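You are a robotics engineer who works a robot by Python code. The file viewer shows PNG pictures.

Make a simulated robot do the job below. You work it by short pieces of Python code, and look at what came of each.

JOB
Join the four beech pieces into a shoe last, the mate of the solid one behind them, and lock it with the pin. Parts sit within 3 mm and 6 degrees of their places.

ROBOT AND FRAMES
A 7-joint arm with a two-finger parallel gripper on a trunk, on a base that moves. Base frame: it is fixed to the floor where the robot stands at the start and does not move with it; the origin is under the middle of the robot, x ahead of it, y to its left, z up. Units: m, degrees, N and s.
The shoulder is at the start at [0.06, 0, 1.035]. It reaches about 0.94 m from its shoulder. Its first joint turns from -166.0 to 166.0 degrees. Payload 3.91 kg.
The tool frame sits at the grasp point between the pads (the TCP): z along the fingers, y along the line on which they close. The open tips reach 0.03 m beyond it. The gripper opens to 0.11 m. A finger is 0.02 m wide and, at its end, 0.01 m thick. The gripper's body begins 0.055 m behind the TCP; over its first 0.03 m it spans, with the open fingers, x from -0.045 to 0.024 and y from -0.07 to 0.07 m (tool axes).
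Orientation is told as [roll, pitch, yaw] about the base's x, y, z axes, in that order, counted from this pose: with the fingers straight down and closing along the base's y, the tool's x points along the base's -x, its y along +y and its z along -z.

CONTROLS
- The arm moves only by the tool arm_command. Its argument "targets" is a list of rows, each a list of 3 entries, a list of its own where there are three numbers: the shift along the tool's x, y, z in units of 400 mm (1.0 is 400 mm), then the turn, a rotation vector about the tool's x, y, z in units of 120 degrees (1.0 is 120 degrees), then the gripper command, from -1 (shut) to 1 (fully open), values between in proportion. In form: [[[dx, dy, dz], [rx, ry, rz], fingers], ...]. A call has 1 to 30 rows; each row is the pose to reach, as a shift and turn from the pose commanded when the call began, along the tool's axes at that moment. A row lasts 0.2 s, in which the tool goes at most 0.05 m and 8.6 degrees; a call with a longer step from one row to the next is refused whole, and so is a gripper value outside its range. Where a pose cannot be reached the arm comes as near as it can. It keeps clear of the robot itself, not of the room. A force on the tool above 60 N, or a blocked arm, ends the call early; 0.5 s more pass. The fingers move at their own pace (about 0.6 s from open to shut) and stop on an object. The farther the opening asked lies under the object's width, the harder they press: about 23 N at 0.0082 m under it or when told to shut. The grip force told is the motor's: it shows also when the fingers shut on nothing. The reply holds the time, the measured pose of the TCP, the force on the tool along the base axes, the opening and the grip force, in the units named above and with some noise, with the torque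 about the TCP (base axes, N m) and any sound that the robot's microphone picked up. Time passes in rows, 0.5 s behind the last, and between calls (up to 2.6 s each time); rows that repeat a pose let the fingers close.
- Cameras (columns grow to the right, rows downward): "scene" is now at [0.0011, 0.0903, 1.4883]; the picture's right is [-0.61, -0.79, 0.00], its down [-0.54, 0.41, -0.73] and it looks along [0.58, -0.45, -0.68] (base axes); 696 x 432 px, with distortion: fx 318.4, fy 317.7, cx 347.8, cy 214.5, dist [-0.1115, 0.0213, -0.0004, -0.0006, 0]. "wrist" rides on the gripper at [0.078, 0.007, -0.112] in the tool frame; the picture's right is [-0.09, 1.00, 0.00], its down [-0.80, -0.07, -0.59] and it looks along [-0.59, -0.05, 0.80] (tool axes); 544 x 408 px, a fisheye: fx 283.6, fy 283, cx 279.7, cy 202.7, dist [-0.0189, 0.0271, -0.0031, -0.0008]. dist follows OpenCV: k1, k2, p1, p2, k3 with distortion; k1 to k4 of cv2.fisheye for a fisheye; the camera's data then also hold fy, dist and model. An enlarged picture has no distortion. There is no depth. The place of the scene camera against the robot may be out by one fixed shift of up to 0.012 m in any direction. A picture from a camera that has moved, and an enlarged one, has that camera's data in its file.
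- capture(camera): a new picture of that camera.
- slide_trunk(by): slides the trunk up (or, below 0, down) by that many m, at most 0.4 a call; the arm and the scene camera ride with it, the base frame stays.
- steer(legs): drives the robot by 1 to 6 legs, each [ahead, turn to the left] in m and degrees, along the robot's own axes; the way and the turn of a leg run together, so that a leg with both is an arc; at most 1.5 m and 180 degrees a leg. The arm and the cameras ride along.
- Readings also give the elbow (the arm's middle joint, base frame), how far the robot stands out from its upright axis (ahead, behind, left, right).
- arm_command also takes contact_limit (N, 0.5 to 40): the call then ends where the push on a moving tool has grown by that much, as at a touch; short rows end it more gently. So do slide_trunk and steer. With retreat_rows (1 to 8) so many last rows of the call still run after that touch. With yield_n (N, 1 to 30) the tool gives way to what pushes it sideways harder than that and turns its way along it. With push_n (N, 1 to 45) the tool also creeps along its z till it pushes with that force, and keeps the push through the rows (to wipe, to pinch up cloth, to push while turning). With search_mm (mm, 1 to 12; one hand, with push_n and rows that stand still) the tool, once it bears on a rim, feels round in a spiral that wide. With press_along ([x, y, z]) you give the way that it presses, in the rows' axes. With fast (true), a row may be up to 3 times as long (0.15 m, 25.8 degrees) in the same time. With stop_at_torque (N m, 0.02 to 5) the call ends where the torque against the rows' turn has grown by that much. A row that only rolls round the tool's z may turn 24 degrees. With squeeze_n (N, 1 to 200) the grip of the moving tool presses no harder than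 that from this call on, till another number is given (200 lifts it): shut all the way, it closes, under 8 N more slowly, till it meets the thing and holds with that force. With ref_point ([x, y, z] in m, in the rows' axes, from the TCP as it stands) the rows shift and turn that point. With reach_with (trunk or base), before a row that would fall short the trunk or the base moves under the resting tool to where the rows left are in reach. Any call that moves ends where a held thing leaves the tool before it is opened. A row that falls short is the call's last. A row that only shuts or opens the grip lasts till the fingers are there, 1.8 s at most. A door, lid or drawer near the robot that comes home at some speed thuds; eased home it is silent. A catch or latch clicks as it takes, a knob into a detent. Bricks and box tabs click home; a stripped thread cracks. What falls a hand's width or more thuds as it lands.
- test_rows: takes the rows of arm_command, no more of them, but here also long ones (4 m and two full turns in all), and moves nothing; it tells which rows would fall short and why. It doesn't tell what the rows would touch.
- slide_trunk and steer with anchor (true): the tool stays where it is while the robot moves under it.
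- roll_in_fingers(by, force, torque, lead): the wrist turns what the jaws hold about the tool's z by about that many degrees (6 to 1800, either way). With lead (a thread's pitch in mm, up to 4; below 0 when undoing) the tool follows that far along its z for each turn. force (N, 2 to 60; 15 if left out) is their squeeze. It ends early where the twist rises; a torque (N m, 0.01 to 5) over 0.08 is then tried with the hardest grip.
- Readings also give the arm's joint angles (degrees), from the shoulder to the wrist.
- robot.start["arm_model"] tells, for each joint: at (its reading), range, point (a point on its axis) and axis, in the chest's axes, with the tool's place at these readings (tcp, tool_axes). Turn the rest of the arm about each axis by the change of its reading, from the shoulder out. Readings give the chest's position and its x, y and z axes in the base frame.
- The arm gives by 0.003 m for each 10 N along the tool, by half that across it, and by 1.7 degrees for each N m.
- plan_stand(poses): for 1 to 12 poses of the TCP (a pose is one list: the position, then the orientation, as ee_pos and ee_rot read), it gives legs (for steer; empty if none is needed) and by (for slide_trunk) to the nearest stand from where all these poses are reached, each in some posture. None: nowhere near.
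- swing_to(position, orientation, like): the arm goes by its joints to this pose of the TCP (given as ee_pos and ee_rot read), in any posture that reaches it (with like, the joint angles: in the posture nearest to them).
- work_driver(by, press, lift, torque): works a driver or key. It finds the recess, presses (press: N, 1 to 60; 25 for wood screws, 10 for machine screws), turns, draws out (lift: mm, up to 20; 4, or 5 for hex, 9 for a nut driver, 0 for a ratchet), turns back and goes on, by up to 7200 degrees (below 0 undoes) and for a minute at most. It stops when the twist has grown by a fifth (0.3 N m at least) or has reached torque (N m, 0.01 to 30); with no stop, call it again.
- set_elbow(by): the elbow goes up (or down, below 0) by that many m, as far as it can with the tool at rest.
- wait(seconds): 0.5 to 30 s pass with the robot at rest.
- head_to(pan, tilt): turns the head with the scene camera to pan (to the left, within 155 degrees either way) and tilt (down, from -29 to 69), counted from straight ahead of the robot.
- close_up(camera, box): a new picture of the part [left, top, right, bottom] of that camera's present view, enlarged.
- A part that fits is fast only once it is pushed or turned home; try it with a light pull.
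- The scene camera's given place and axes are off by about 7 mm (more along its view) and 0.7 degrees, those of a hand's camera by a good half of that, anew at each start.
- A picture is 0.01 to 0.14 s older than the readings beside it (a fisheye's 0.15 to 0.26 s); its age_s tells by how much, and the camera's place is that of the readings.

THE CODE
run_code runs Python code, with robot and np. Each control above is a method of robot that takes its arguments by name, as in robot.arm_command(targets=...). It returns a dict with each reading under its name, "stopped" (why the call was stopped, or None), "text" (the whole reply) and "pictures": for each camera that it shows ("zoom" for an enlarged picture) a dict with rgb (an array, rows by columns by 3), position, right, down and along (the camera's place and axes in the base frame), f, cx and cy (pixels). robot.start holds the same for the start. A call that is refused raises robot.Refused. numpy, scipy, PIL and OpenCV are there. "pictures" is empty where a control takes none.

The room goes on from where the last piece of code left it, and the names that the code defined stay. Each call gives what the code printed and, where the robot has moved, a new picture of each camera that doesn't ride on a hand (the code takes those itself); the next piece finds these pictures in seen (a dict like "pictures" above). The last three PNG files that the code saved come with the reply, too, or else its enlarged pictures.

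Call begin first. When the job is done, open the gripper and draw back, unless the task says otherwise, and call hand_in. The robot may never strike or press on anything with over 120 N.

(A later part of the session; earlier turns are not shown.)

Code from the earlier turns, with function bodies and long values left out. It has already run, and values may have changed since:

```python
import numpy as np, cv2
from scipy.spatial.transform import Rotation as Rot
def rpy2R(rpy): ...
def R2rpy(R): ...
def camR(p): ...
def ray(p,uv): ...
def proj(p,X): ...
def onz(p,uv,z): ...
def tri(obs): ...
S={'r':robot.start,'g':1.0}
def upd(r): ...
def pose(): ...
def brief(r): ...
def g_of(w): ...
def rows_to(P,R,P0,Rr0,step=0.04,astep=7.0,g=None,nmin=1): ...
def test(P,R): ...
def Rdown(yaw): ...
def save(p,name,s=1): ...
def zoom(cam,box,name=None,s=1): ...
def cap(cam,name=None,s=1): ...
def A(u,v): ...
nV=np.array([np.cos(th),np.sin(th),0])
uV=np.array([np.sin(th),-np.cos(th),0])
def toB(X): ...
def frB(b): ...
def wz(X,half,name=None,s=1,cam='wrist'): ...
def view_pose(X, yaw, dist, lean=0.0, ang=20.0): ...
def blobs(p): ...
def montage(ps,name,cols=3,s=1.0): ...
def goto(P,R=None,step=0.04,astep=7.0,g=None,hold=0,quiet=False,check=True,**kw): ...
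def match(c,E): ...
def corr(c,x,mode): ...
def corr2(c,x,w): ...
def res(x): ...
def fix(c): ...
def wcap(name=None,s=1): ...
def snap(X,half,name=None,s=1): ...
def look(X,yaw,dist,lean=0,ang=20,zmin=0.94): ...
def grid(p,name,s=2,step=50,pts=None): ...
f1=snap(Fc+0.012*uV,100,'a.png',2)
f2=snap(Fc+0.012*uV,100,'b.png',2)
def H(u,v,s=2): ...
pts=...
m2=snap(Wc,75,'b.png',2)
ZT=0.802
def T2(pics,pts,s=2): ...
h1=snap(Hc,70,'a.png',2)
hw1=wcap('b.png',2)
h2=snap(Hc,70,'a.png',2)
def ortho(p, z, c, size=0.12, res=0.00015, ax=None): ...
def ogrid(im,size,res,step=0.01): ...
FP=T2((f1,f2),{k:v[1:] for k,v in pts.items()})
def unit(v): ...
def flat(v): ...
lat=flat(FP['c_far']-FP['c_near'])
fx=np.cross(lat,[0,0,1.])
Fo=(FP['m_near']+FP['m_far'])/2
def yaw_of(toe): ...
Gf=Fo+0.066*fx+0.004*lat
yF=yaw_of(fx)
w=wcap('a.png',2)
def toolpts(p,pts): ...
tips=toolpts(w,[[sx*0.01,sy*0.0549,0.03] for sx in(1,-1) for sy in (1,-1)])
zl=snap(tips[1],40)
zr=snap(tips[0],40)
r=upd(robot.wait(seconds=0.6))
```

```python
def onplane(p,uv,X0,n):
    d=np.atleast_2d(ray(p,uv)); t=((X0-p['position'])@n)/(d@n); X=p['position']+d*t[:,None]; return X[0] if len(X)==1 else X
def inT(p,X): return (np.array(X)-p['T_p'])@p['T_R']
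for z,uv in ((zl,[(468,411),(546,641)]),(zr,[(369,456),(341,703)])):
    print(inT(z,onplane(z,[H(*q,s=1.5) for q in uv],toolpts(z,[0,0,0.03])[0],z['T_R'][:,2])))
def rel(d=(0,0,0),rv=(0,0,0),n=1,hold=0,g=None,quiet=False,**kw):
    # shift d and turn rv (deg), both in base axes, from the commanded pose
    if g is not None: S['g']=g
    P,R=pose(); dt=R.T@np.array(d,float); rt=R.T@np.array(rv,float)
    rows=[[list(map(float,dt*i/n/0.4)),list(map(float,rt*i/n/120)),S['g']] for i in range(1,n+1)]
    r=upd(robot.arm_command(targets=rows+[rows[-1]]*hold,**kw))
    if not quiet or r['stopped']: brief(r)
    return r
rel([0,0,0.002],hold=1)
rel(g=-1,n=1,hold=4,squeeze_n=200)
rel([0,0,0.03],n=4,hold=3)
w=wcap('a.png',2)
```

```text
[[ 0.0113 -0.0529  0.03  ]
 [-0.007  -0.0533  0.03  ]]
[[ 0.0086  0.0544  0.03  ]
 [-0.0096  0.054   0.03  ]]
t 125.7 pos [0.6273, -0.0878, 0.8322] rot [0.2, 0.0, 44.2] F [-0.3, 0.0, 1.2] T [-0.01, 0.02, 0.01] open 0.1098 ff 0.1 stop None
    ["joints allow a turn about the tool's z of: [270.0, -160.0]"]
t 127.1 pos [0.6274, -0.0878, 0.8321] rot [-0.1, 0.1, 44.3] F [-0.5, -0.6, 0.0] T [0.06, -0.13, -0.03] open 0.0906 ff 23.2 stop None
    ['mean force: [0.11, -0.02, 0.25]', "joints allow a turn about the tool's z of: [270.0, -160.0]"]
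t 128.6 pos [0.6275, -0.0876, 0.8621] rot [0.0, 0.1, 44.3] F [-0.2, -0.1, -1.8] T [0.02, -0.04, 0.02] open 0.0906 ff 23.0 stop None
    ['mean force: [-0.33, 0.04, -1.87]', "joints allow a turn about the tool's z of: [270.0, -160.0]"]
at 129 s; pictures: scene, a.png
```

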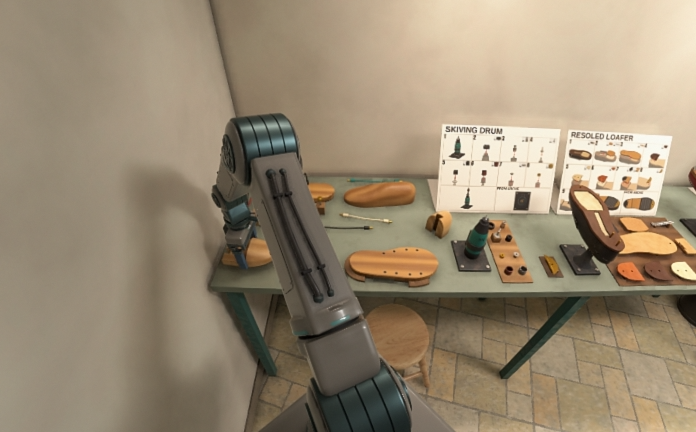

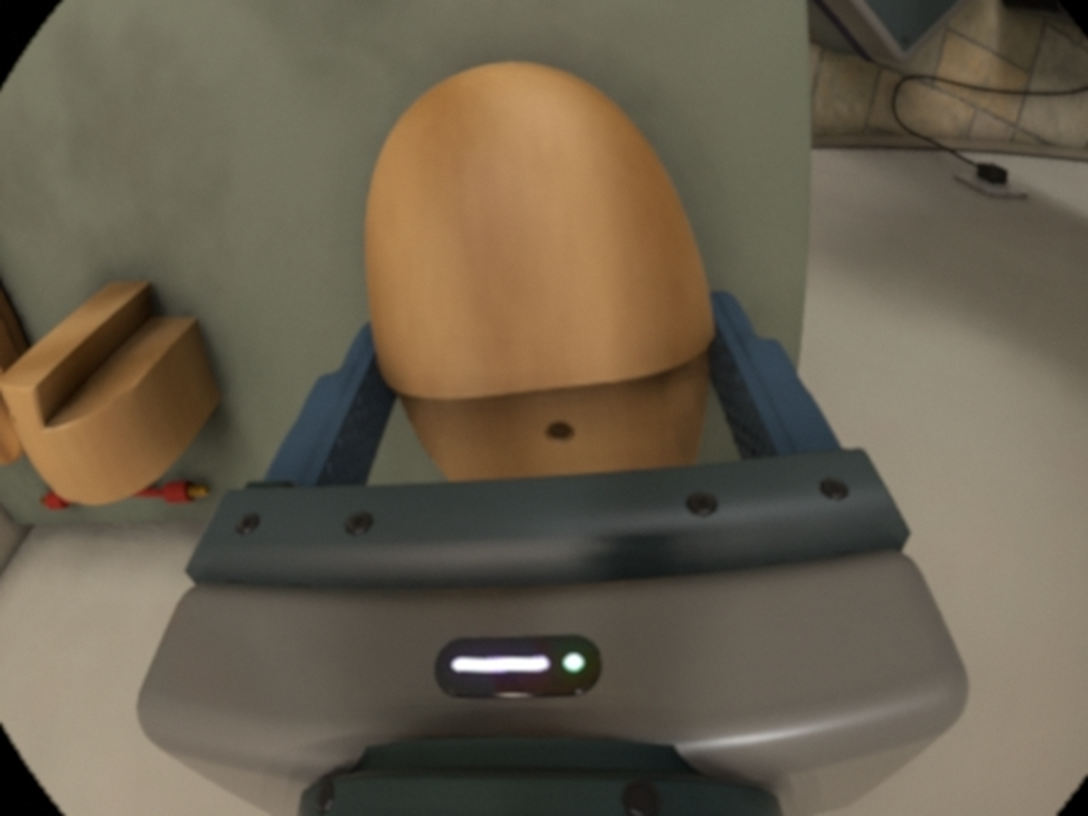

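```python
print('wall',toB(onz(f1,[H(541,5),H(540,85)],0.08)),toB(onz(f1,[H(541,5),H(540,85)],0.12)),'skirting foot',toB(onz(f1,[H(497,5),H(480,85)],0.0)))
goto(frB([-0.33,0.53,0.94]),Rdown(44),step=0.02)
goto(frB([-0.27,0.53,0.94]),Rdown(-30),step=0.02,astep=6)
r=goto(frB([-0.25,0.53,0.94]),Rdown(-134),step=0.02,astep=6); print(r['stands out'],r['joint angles'])
```

```text
wall [[-0.4739  0.3933  0.08  ]
 [-0.4726  0.4341  0.08  ]] [[-0.4683  0.395   0.12  ]
 [-0.467   0.4342  0.12  ]] skirting foot [[-0.4547  0.3863  0.    ]
 [-0.4409  0.4289  0.    ]]
t 129.8 pos [0.6162, -0.101, 0.9412] rot [0.0, 0.0, 44.3] F [0.2, -0.5, -2.4] T [0.0, -0.03, 0.01] open 0.0906 ff 23.4 stop None
    ["joints allow a turn about the tool's z of: [270.0, -160.0]"]
t 132.9 pos [0.5774, -0.1416, 0.9379] rot [0.4, -0.1, -30.4] F [0.1, 0.3, -3.0] T [-0.01, 0.01, 0.01] open 0.0906 ff 23.4 stop None
    ["joints allow a turn about the tool's z of: [200.0, -230.0]"]
t 136.9 pos [0.5636, -0.1604, 0.9413] rot [0.0, -0.2, -133.9] F [0.5, -0.2, -1.6] T [-0.03, 0.0, 0.02] open 0.0906 ff 23.2 stop None
    ["joints allow a turn about the tool's z of: [100.0, -330.0]"]
[0.649, 0.25, 0.258, 0.258] [-4.5, 43.4, -30.7, 99.6, 29.3, 45.3, 93.6]
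at 137 s; pictures: scene
```

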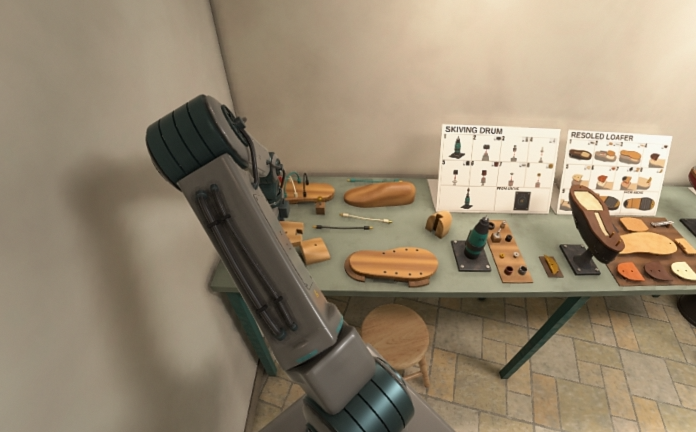

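```python
goto(frB([-0.31,0.52,0.90]),Rdown(-133),step=0.02)
goto(frB([-0.333,0.52,0.845]),Rdown(-133),step=0.01,contact_limit=6,hold=2)
r=rel([0,0,-0.018],n=12,contact_limit=4)
r=upd(robot.wait(seconds=0.6)); brief(r)
w=wcap('a.png',2)
```

```text
t 138.2 pos [0.5955, -0.1058, 0.9006] rot [0.0, 0.3, -132.9] F [0.3, -0.6, -3.1] T [-0.05, 0.0, -0.01] open 0.0906 ff 22.8 stop None
    ["joints allow a turn about the tool's z of: [90.0, -340.0]"]
t 141.2 pos [0.6117, -0.091, 0.8436] rot [0.0, -0.2, -133.0] F [0.4, -0.3, -1.2] T [-0.02, 0.03, 0.01] open 0.0906 ff 22.8 stop None
    ['mean force: [0.03, 0.22, -2.43]', "joints allow a turn about the tool's z of: [90.0, -340.0]"]
t 143.8 pos [0.6114, -0.09, 0.8317] rot [0.0, -0.2, -133.0] F [-0.3, -0.3, -2.5] T [0.02, 0.0, -0.01] open 0.0906 ff 23.3 stop stopped in row 10: the force on the tool changed by as much as was asked; the commanded pose now lies on the row's line, as far along as the tool got
    ["joints allow a turn about the tool's z of: [90.0, -340.0]", "stopped in row 10: the force on the tool changed by as much as was asked; the commanded pose now lies on the row's line, as far along as the tool got"]
t 144.4 pos [0.6115, -0.09, 0.8317] rot [0.0, -0.2, -133.0] F [0.1, 0.3, -2.1] T [-0.02, 0.01, 0.0] open 0.0906 ff 22.8 stop None
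    ['mean force: [-0.35, -0.15, -1.58]']
at 144 s; pictures: scene, a.png
```

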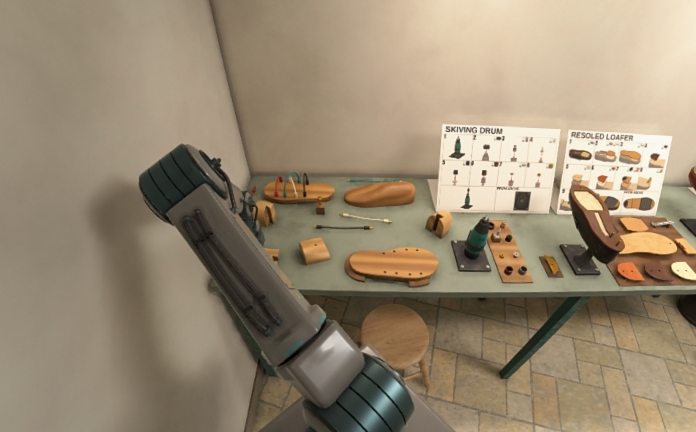

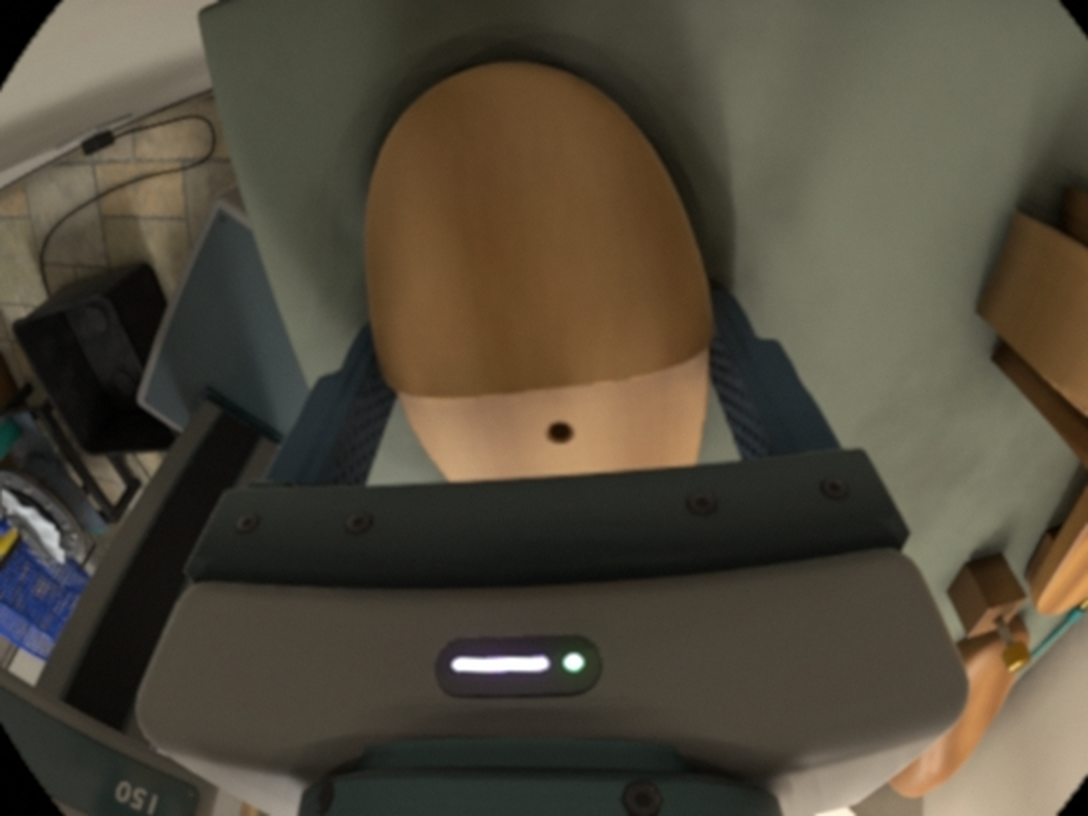

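```python
print(toB(np.array(S['r']['elbow'])),S['r']['joint angles'])
rel(g=1,n=1,hold=3)
rel([0,0,0.08],n=6)
goto(frB([-0.28,0.52,0.95]),Rdown(-90),quiet=True)
Fs=frB([-0.335,0.52,0.825])
look(Fs,-43,0.25,-22,25,zmin=0.9); f3=snap(Fs,80,'a.png',2)
P,R=pose(); goto(P+[0,0,0.04],Rdown(0),quiet=True)
Fs=frB([-0.31,0.52,0.825])
look(Fs,47,0.25,-5,30,zmin=0.9); f4=snap(Fs,80,'b.png',2)
```

```text
[-0.2839  0.2789  1.2902] [-8.0, 57.5, -25.1, 91.5, 34.3, 39.0, 98.8]
t 145.6 pos [0.6106, -0.0908, 0.8323] rot [0.0, -0.2, -133.0] F [0.6, 0.1, -0.4] T [0.01, 0.02, 0.0] open 0.1096 ff 0.0 stop None
    ['mean force: [-0.17, 0.04, -0.45]', "joints allow a turn about the tool's z of: [90.0, -340.0]"]
t 147.1 pos [0.6095, -0.0909, 0.9111] rot [0.0, -0.1, -133.0] F [1.2, 0.0, 0.7] T [0.01, -0.01, -0.01] open 0.1096 ff 0.0 stop None
    ["joints allow a turn about the tool's z of: [90.0, -340.0]"]
at [-0.3304  0.4512  0.9209] [-21.3, 37.7, -25.1, 117.6, -2.0, 12.0, 47.5]
at [-0.2539  0.525   0.925 ] [33.9, 41.8, 20.7, 102.0, -14.8, 37.1, -53.4]
at 156 s; pictures: scene, a.png, b.png
```

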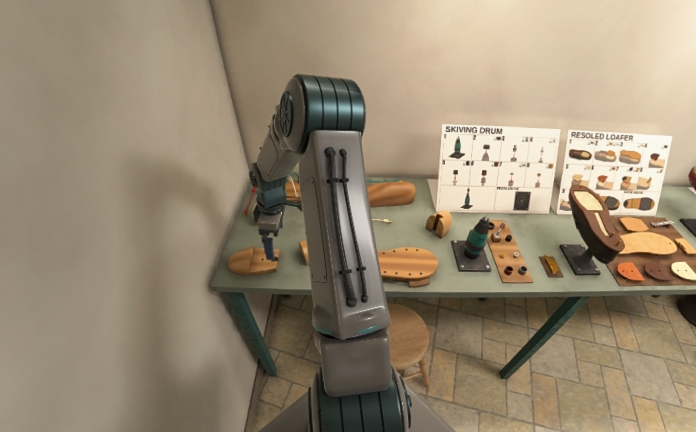

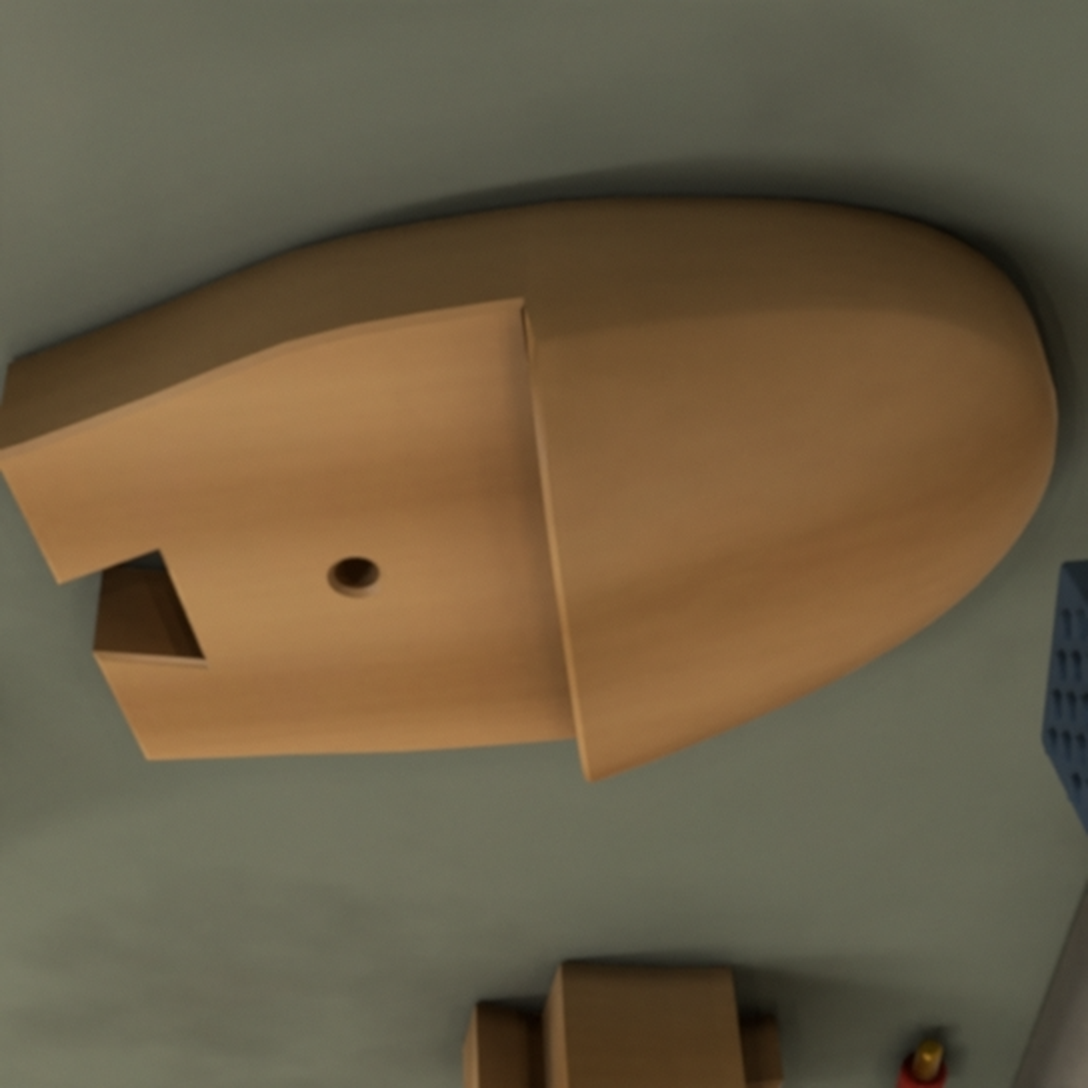

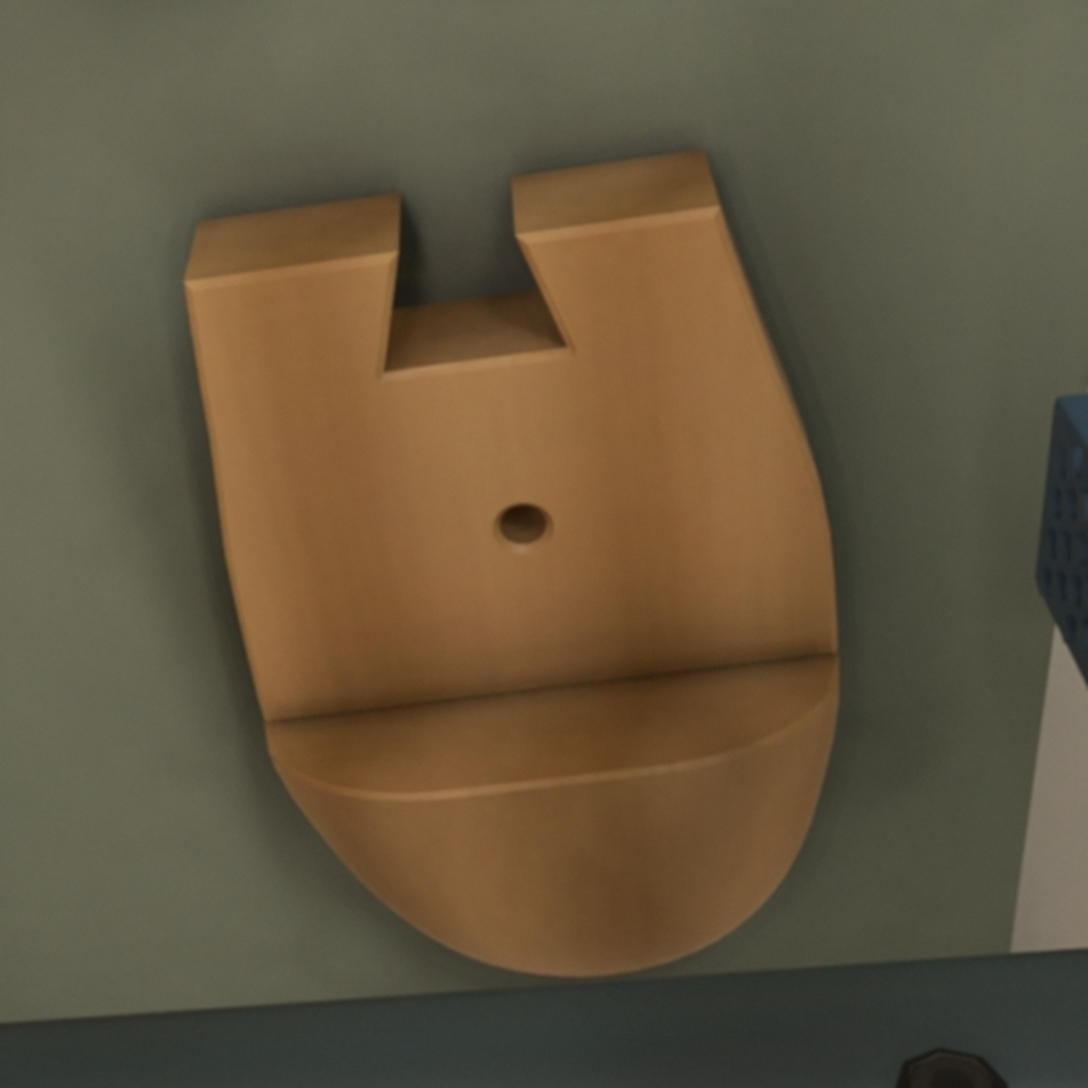

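```python
FP=T2((f3,f4),dict(hole=[(353,577),(523,527)],mL=[(58,583),(516,237)],mR=[(93,650),(399,253)],iL=[(159,549),(569,348)],iR=[(204,659),(385,373)],cR=[(147,759),(185,283)],cLb=[(9,361),(706,151)],sL=[(524,299),(836,654)]))
def frame2(a,b,o):
    # a: right point, b: left point (seen looking toward the toe); origin o
    l=flat(b-a); return np.array([o[0],o[1],ZT]),np.array([np.cross(l,[0,0,1.]),l,[0,0,1.]]).T
ZS=0.823
q=onz(f4,[H(*u) for u in [(185,283),(399,253),(516,237),(719,208),(385,373),(569,348),(523,527),(264,722),(836,654)]],ZS)
Fo,FR=frame2(q[0],q[3],(q[1]+q[2])/2); print('yaw',yaw_of(FR[:,0]),toB(Fo)); print(((q-Fo)@FR*1e3).round(1))
q=onz(f4,[H(*u) for u in [(199,223),(401,194),(511,177),(706,151)]],ZT); print(((q-Fo)@FR*1e3).round(1))
for k,X in FP.items(): print(k,((X-Fo)@FR*1e3).round(1))
```

```text
hole [-0.3075  0.5213  0.8176] [0.0002 0.0002]
mL [-0.2646  0.5161  0.8164] [0.0004 0.0004]
mR [-0.2645  0.5312  0.8162] [0.0002 0.0002]
iL [-0.2811  0.5114  0.8167] [0.0002 0.0002]
iR [-0.2807  0.5362  0.8165] [0.0003 0.0003]
cR [-0.2641  0.5592  0.8162] [0.0001 0.0001]
cLb [-0.2651  0.49    0.7986] [0.0001 0.0001]
sL [-0.3385  0.4774  0.8172] [0.0003 0.0003]
yaw -131.88276292451792 [-0.2617  0.5234  0.802 ]
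[[ -0.  -34.3  21. ]
 [ -0.   -7.3  21. ]
 [  0.    7.3  21. ]
 [ -0.   32.3  21. ]
 [ 16.  -11.9  21. ]
 [ 16.   12.2  21. ]
 [ 42.4   2.9  21. ]
 [ 71.3 -40.3  21. ]
 [ 71.7  46.1  21. ]]
[[  1.5 -35.    0. ]
 [  1.5  -7.5   0. ]
 [  1.3   7.3   0. ]
 [  1.6  33.1   0. ]]
hole [45.8  2.8 15.6]
mL [ 2.8  7.4 14.4]
mR [ 2.9 -7.8 14.2]
iL [19.2 12.3 14.7]
iR [ 19.2 -12.4  14.5]
cR [  3.  -35.8  14.2]
cLb [ 2.9 33.5 -3.4]
sL [76.1 47.3 15.2]
at 156 s; pictures: none, as the robot has not moved
```

```python
print('board edge',toB(onz(m2,[H(235,925),H(20,940),H(490,985)],ZT)))
Wo=frB([-0.337,0.7078,0.802]); wtoe=frB([-0.963,0.270,0]); yW=yaw_of(-wtoe)+1.4; print(yW)
P,R=pose(); goto(P+[0,0,0.05],Rdown(47),quiet=True)
test([Wo[0],Wo[1],0.842],Rdown(yW))
r=goto([Wo[0],Wo[1],0.935],Rdown(yW),g=g_of(0.088),hold=3)
print(r['joint angles'],toB(np.array(r['elbow'])))
w=wcap('a.png',2)
m3=snap(Wo+[0,0,0.04],90,'b.png',2)
```

```text
board edge [[-0.2903  0.7861  0.802 ]
 [-0.2486  0.7849  0.802 ]
 [-0.3374  0.8068  0.802 ]]
34.73789365467396
every row is in reach
t 159.1 pos [0.7575, -0.2088, 0.9337] rot [-0.3, 0.4, 35.0] F [-0.1, -0.6, 0.1] T [0.02, 0.01, 0.06] open 0.0877 ff 0.1 stop None
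    ['mean force: [-0.3, -0.32, 0.52]', "joints allow a turn about the tool's z of: [230.0, -130.0]"]
[19.6, 75.7, 14.4, 26.5, -14.8, 78.6, -48.0] [-0.185   0.3938  1.1731]
at 159 s; pictures: scene, a.png, b.png
```

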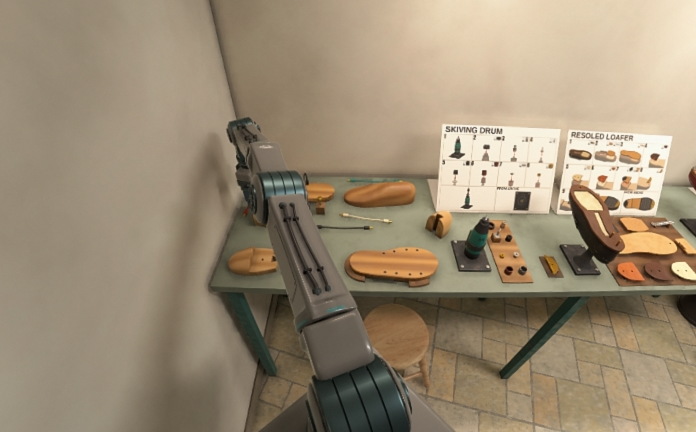

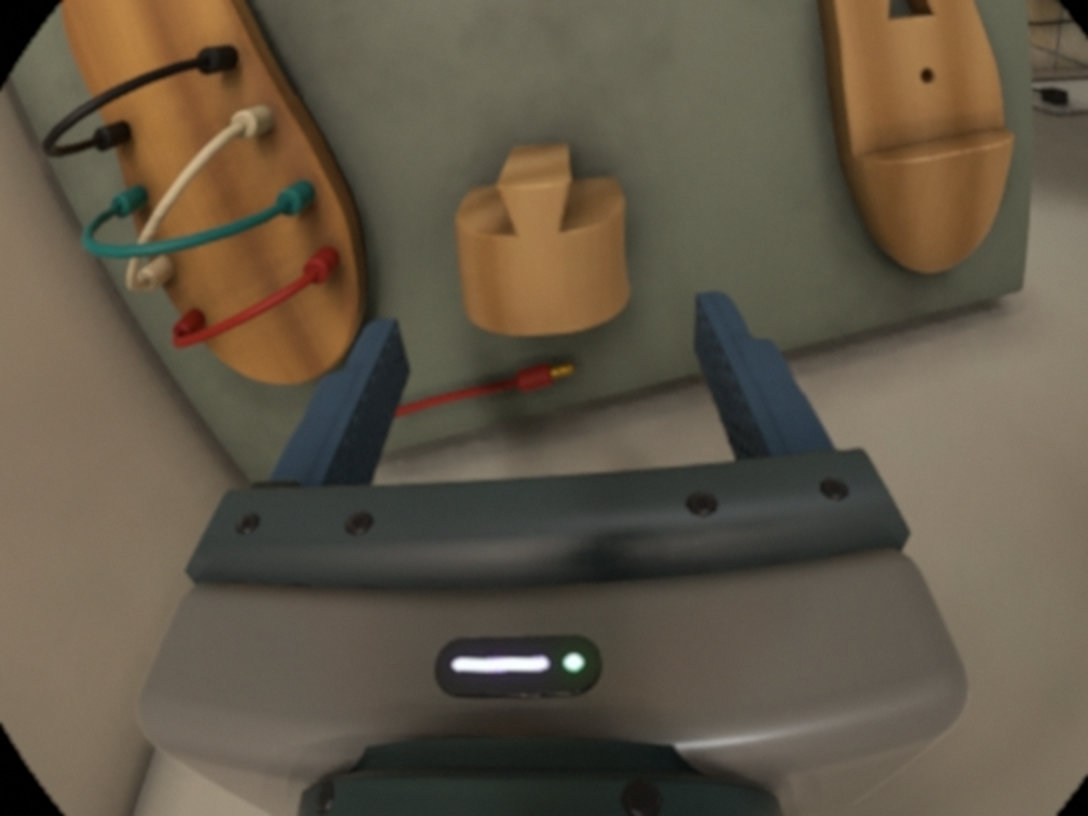

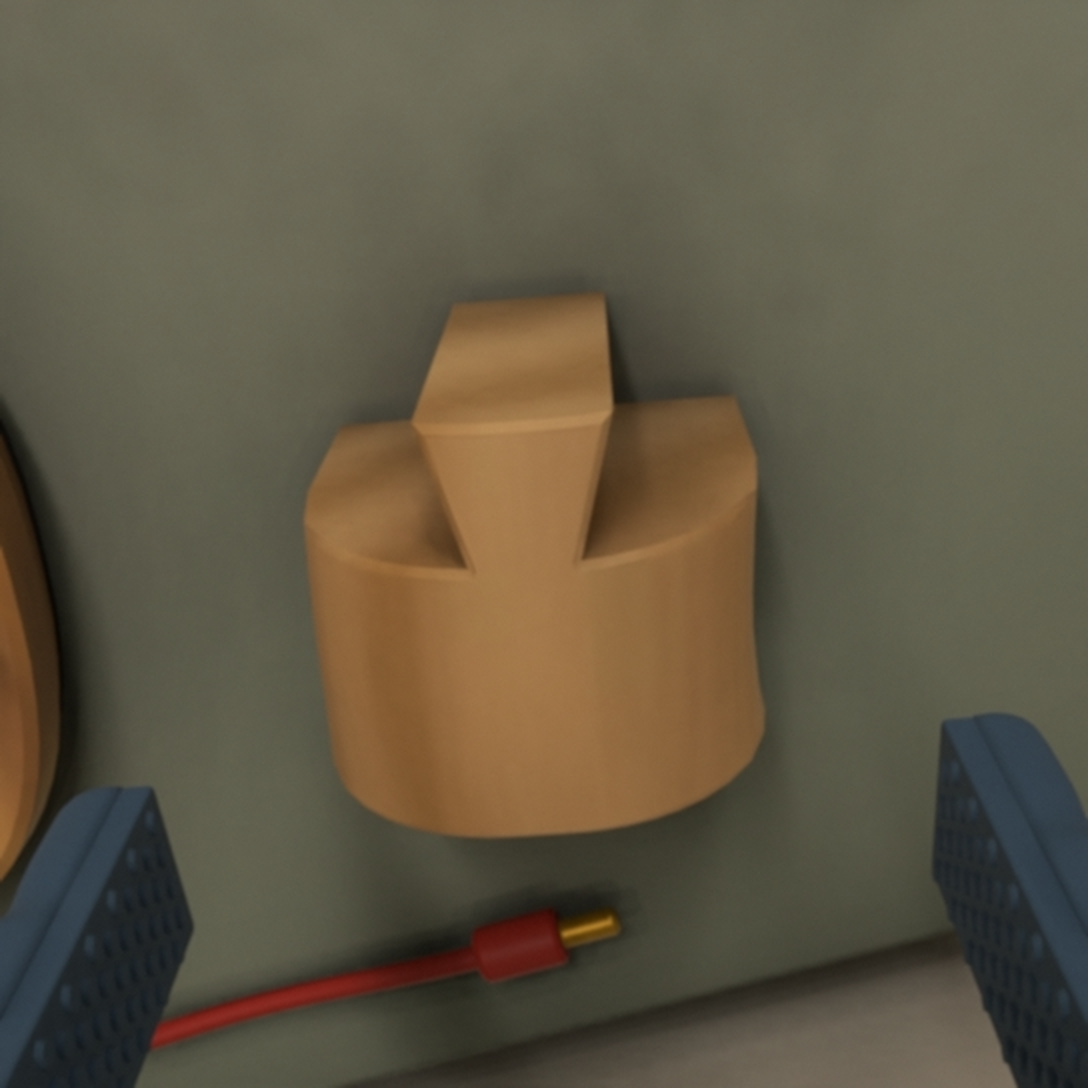

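```python
q=onz(m3,[H(*u) for u in [(455,305),(604,293),(339,427),(736,396)]],ZT); print(inT(m3,q)); print(toB(q))
goto([Wo[0],Wo[1],0.88],Rdown(yW),step=0.012,contact_limit=6,quiet=True)
r=goto([Wo[0],Wo[1],0.842],Rdown(yW),step=0.01,contact_limit=6,hold=2)
if not r['stopped']:
    rel(g=-1,n=1,hold=4)
    rel([0,0,0.04],n=5,hold=3)
    w=wcap('a.png',2)
```

```text
[[ 0.037  -0.0105  0.1326]
 [ 0.0361  0.0125  0.1324]
 [ 0.0214 -0.0321  0.1326]
 [ 0.0189  0.032   0.1322]]
[[-0.2996  0.7102  0.802 ]
 [-0.3061  0.6881  0.802 ]
 [-0.3096  0.7349  0.802 ]
 [-0.3275  0.6733  0.802 ]]
t 163.8 pos [0.754, -0.2097, 0.8425] rot [0.1, 0.1, 34.6] F [-0.6, 0.6, -0.6] T [-0.03, 0.0, 0.0] open 0.0877 ff 0.1 stop None
    ['mean force: [0.23, -0.15, 0.02]', "joints allow a turn about the tool's z of: [230.0, -130.0]"]
t 165.2 pos [0.7544, -0.2097, 0.8427] rot [0.2, 0.1, 34.9] F [0.6, 0.0, 1.1] T [0.05, 0.0, 0.0] open 0.0672 ff 22.1 stop None
    ['mean force: [-0.33, -0.13, 0.49]', "joints allow a turn about the tool's z of: [230.0, -130.0]"]
t 166.9 pos [0.7545, -0.2103, 0.8818] rot [0.2, 0.1, 34.9] F [0.1, -0.7, -0.8] T [0.01, 0.01, 0.02] open 0.0672 ff 23.0 stop None
    ['mean force: [-0.36, 0.4, -1.2]', "joints allow a turn about the tool's z of: [230.0, -130.0]"]
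at 167 s; pictures: scene, a.png
```

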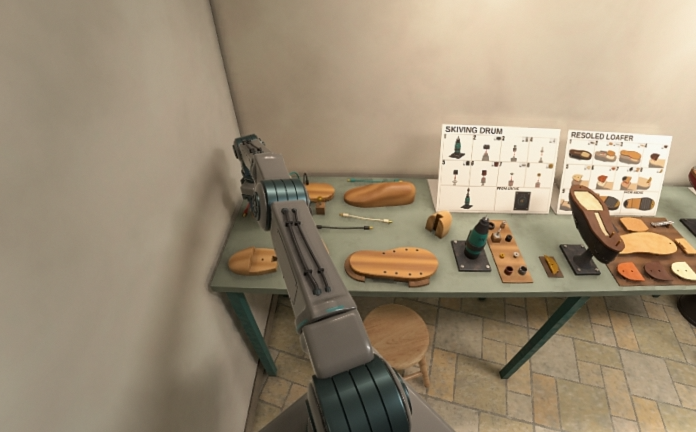

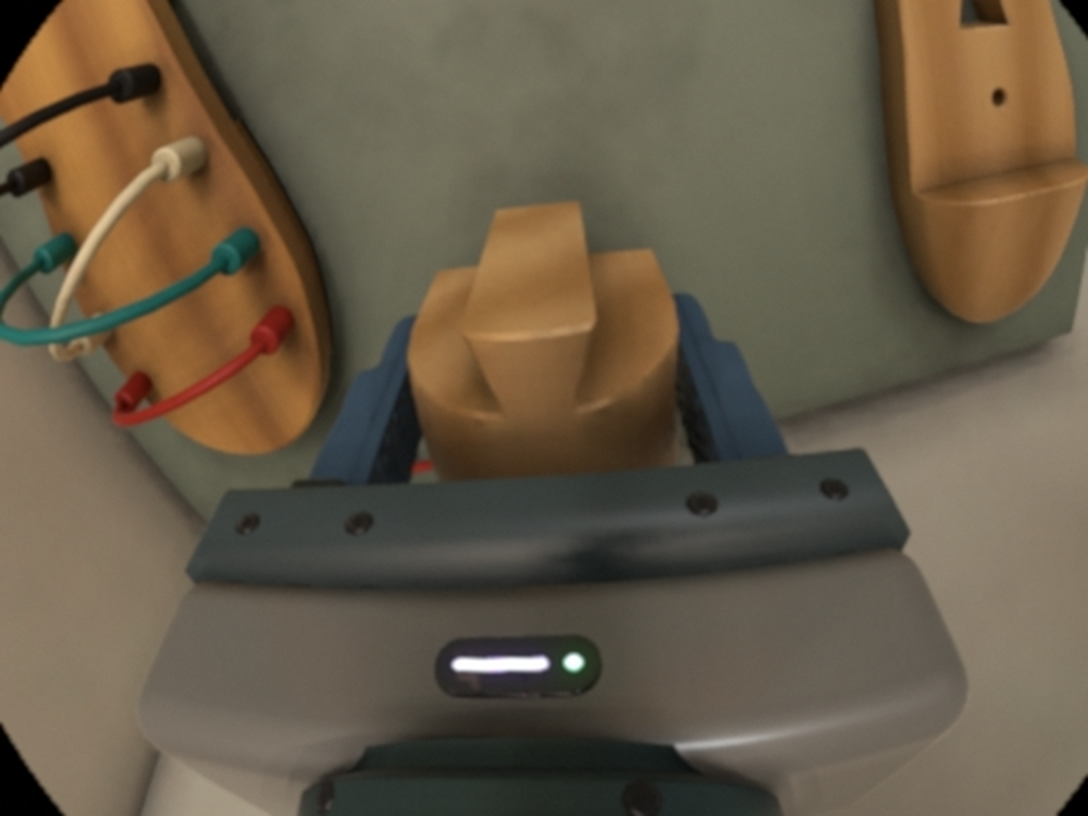

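```python
goto(frB([-0.28,0.655,0.875]),Rdown(45),step=0.015,quiet=True)
goto(frB([-0.28,0.655,0.852]),Rdown(45),step=0.01,contact_limit=5,quiet=True)
r=rel([0,0,-0.016],n=10,contact_limit=4)
rel(g=g_of(0.09),n=1,hold=3)
rel([0,0,0.10],n=8)
Wo=frB([-0.28,0.655,0.802])
goto(frB([-0.27,0.63,0.95]),Rdown(-45),quiet=True)
r=goto(frB([-0.28,0.655,0.93]),Rdown(-135),hold=3)
print(r['joint angles'],toB(np.array(r['elbow'])))
m4=snap(Wo+[0,0,0.03],85,'b.png',2)
```

```text
t 172.2 pos [0.6782, -0.2197, 0.841] rot [0.2, 0.1, 44.8] F [-0.1, 0.4, 1.0] T [-0.05, -0.02, 0.03] open 0.0672 ff 22.8 stop stopped in row 8: the force on the tool changed by as much as was asked; the commanded pose now lies on the row's line, as far along as the tool got
    ["joints allow a turn about the tool's z of: [260.0, -130.0]", "stopped in row 8: the force on the tool changed by as much as was asked; the commanded pose now lies on the row's line, as far along as the tool got"]
t 173.4 pos [0.6783, -0.2197, 0.8408] rot [0.2, 0.1, 44.8] F [0.6, 1.0, -0.3] T [0.03, 0.02, -0.03] open 0.0903 ff 0.1 stop None
    ['mean force: [-0.01, -0.02, -0.06]', "joints allow a turn about the tool's z of: [260.0, -130.0]"]
t 175.5 pos [0.6775, -0.2203, 0.9431] rot [0.2, 0.0, 44.8] F [0.4, 0.0, 0.0] T [0.0, -0.01, -0.01] open 0.0903 ff 0.0 stop None
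    ["joints allow a turn about the tool's z of: [260.0, -130.0]"]
t 181.9 pos [0.6776, -0.2167, 0.9298] rot [0.0, -0.2, -135.1] F [1.0, 0.6, 0.2] T [0.01, 0.0, 0.01] open 0.0903 ff 0.1 stop None
    ['mean force: [-0.07, -0.02, -0.08]', "joints allow a turn about the tool's z of: [80.0, -310.0]"]
[7.8, 58.8, -22.7, 65.3, 22.4, 60.0, 103.4] [-0.2159  0.341   1.2786]
at 182 s; pictures: scene, b.png
```

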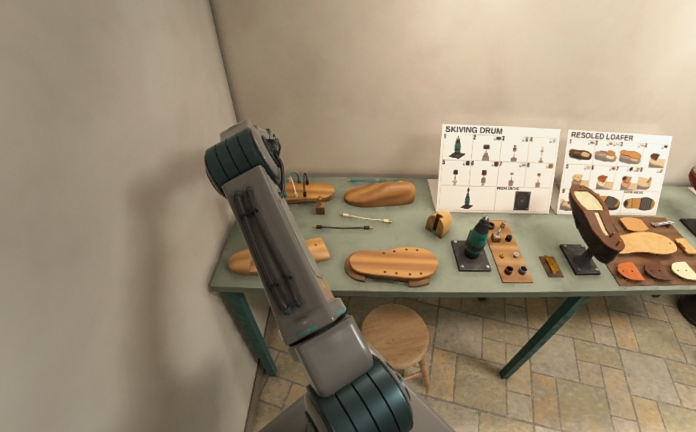

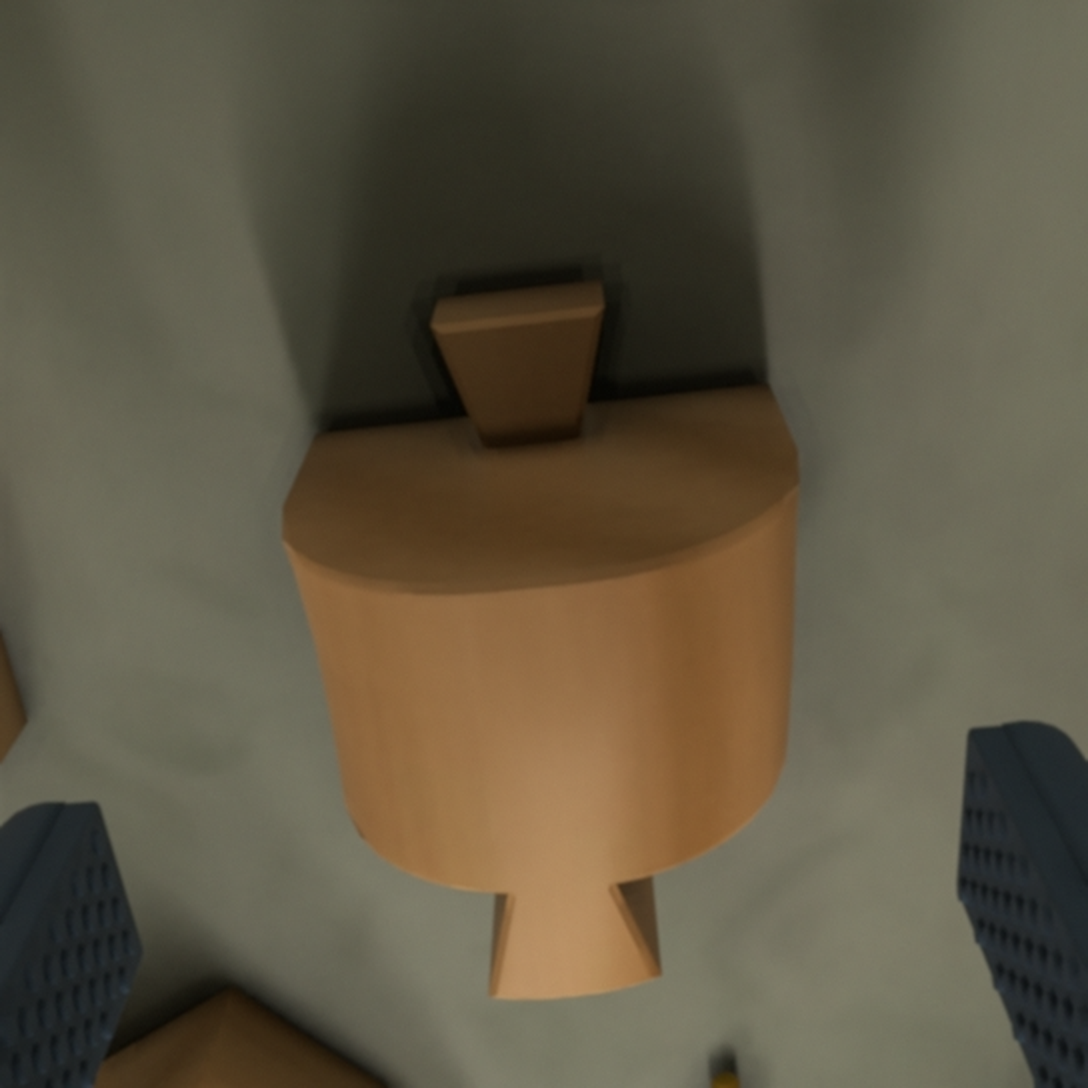

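```python
qb=onz(m4,[H(*u) for u in [(316,435),(769,387),(439,299),(601,281),(468,417),(587,403)]],ZT)
qt=onz(m4,[H(*u) for u in [(431,325),(605,305),(484,447),(581,437)]],ZT+0.017)
# picture-left is the piece's left when looking toward the toe? decide by sign
def frame_toe(a,b,o,toe_hint):
    l=flat(b-a)
    if np.cross(l,[0,0,1.])@toe_hint<0: l=-l
    return np.array([o[0],o[1],ZT]),np.array([np.cross(l,[0,0,1.]),l,[0,0,1.]]).T
Wo,WR=frame_toe(qb[0],qb[1],(qb[2]+qb[3])/2,-uV)
Wo=Wo+WR[:,0]*((qb[0]-Wo)@WR[:,0])
print(yaw_of(WR[:,0]),toB(Wo)); print(((qb-Wo)@WR*1e3).round(1)); print(((qt-Wo)@WR*1e3).round(1))
Gw=Wo-0.020*WR[:,0]-0.001*WR[:,1]; yW=yaw_of(WR[:,0])+1.4
goto([Gw[0],Gw[1],0.88],Rdown(yW),step=0.012,contact_limit=6,quiet=True)
r=goto([Gw[0],Gw[1],0.842],Rdown(yW),step=0.01,contact_limit=6,hold=2)
m5=snap(Wo+[0,0,0.01],85,'a.png',2)
if not r['stopped']:
    rel(g=-1,n=1,hold=4); zWg=pose()[0][2]
    m6=snap(Wo+[0,0,0.01],85,'b.png',2)
```

```text
-135.8705201021196 [-0.2992  0.6562  0.802 ]
[[ -0.   32.6   0. ]
 [ -0.  -35.    0. ]
 [ 16.6  11.6   0. ]
 [ 16.6 -11.6   0. ]
 [  0.3   9.7   0. ]
 [  0.5  -8.1   0. ]]
[[ 16.7  11.7  17. ]
 [ 16.8 -11.7  17. ]
 [  0.4   6.7  17. ]
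 [  0.3  -6.9  17. ]]
t 186.6 pos [0.6779, -0.2208, 0.8408] rot [-0.1, 0.3, -134.6] F [0.7, 0.3, 0.0] T [0.01, 0.03, 0.03] open 0.0903 ff 0.1 stop None
    ['mean force: [-0.06, -0.13, 0.18]', "joints allow a turn about the tool's z of: [80.0, -310.0]"]
t 188.0 pos [0.678, -0.221, 0.8406] rot [-0.1, 0.3, -134.6] F [-1.7, 0.0, -0.1] T [-0.03, -0.04, 0.01] open 0.0674 ff 23.2 stop None
    ['mean force: [-0.05, 0.02, 0.18]', "joints allow a turn about the tool's z of: [80.0, -310.0]"]
at 188 s; pictures: scene, a.png, b.png
```

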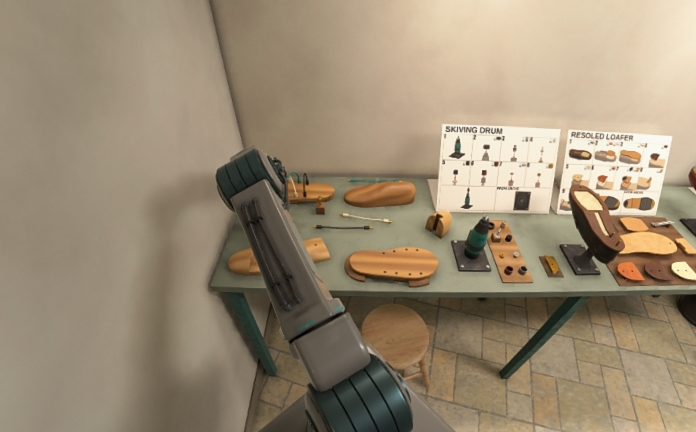

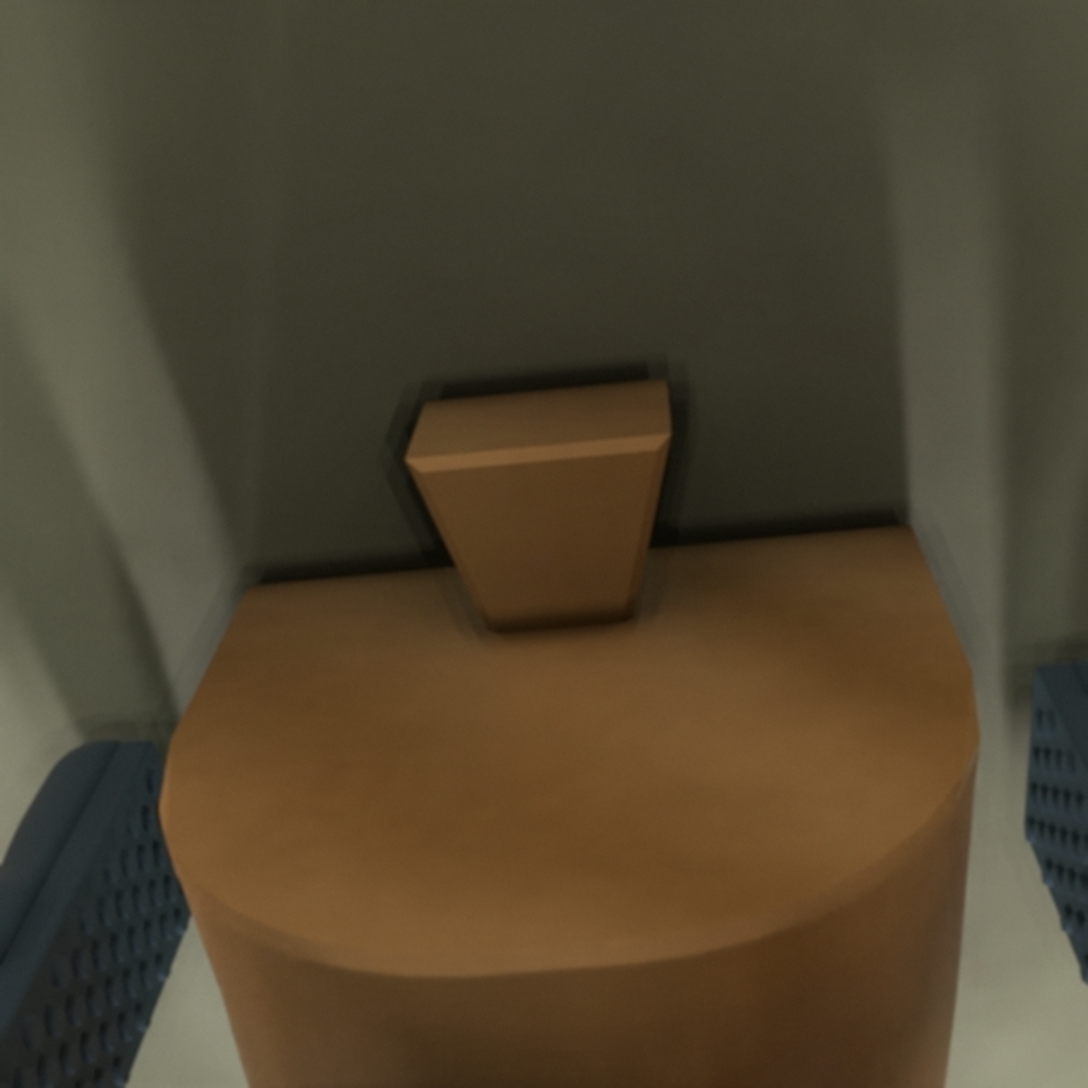

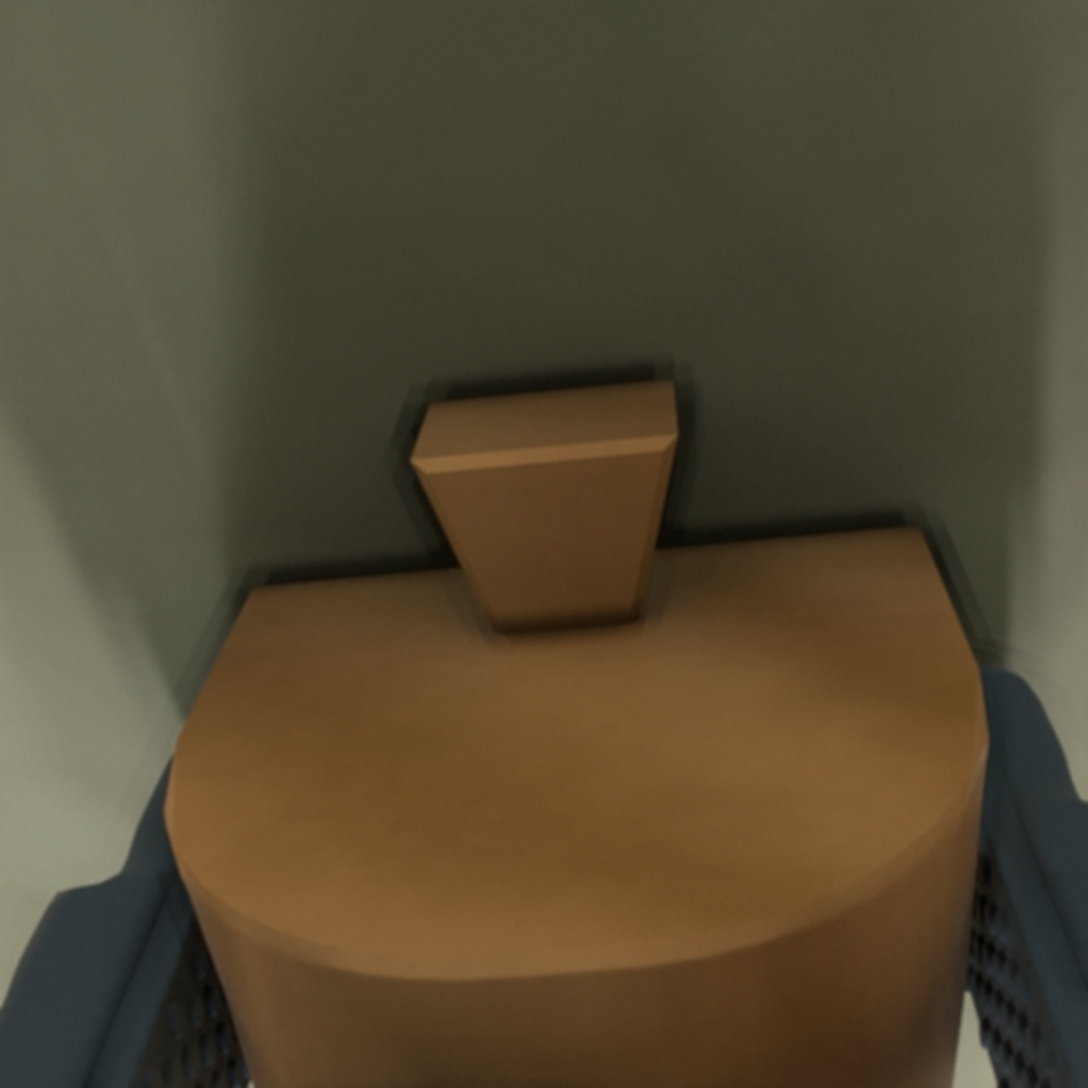

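```python
qb=onz(m6,[H(*u) for u in [(252,588),(920,528),(430,403),(673,380)]],ZT)
Wo,WR=frame_toe(qb[0],qb[1],(qb[2]+qb[3])/2,-uV); Wo=Wo+WR[:,0]*((qb[0]-Wo)@WR[:,0])
print(((qb-Wo)@WR*1e3).round(2), ((onz(m6,[H(411,460),H(678,434)],ZT+0.017)-Wo)@WR*1e3).round(2))
W_o=inT(m6,Wo); W_R=m6['T_R'].T@WR; print(W_o,Rot.from_matrix(W_R@np.diag([1,-1,-1.])).as_rotvec(degrees=True), m6['T_p'],m6['ee_pos'])
def tool_for(Xo,XR,o_t,R_t):
    R=XR@R_t.T; return Xo-R@o_t,R
ZS=ZT+0.018
q=onz(f4,[H(*u) for u in [(185,283),(399,253),(516,237),(719,208),(385,373),(569,348),(523,527),(264,722),(836,654)]],ZS)
Fo,FR=frame2(q[0],q[3],(q[1]+q[2])/2); print(((q-Fo)@FR*1e3).round(1))
P,R=tool_for(Fo-0.002*FR[:,0],FR,W_o,W_R); print(toB(P),R2rpy(R))
rel([0,0,0.06],n=5,quiet=True)
goto(P+[0,0,0.065],R,step=0.02,quiet=True)
r=goto(P+[0,0,0.026],R,step=0.008,contact_limit=4,hold=3)
upd(robot.wait(seconds=0.5)); print(r['joint angles'],toB(np.array(r['elbow'])))
a1=snap(Fo+0.012*FR[:,0]+[0,0,0.02],85,'a.png',2)
```

```text
[[ -0.    32.42   0.  ]
 [ -0.   -34.85   0.  ]
 [ 16.36  11.5    0.  ]
 [ 16.36 -11.5    0.  ]] [[ 16.38  11.48  17.  ]
 [ 16.47 -11.45  17.  ]]
[ 0.0214 -0.0005  0.0394] [-0.0605 -0.3874  1.3015] [ 0.6778 -0.2205  0.8413] [ 0.678  -0.221   0.8406]
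[[ -0.  -34.8  18. ]
 [ -0.   -7.4  18. ]
 [  0.    7.4  18. ]
 [ -0.   32.8  18. ]
 [ 16.2 -12.1  18. ]
 [ 16.2  12.3  18. ]
 [ 43.    3.   18. ]
 [ 72.4 -40.8  18. ]
 [ 72.8  46.8  18. ]]
[-0.2394  0.5243  0.8413] [  -0.0561    0.388  -130.5814]
t 193.7 pos [0.5542, -0.1643, 0.8661] rot [-0.1, 0.4, -130.3] F [0.1, -1.2, -1.7] T [0.02, 0.01, 0.01] open 0.0674 ff 23.0 stop None
    ['mean force: [0.07, -0.01, -1.52]', "joints allow a turn about the tool's z of: [110.0, -330.0]"]
[5.5, 47.9, -17.5, 101.3, 23.9, 34.4, 92.9] [-0.206   0.3023  1.3391]
at 194 s; pictures: scene, a.png
```

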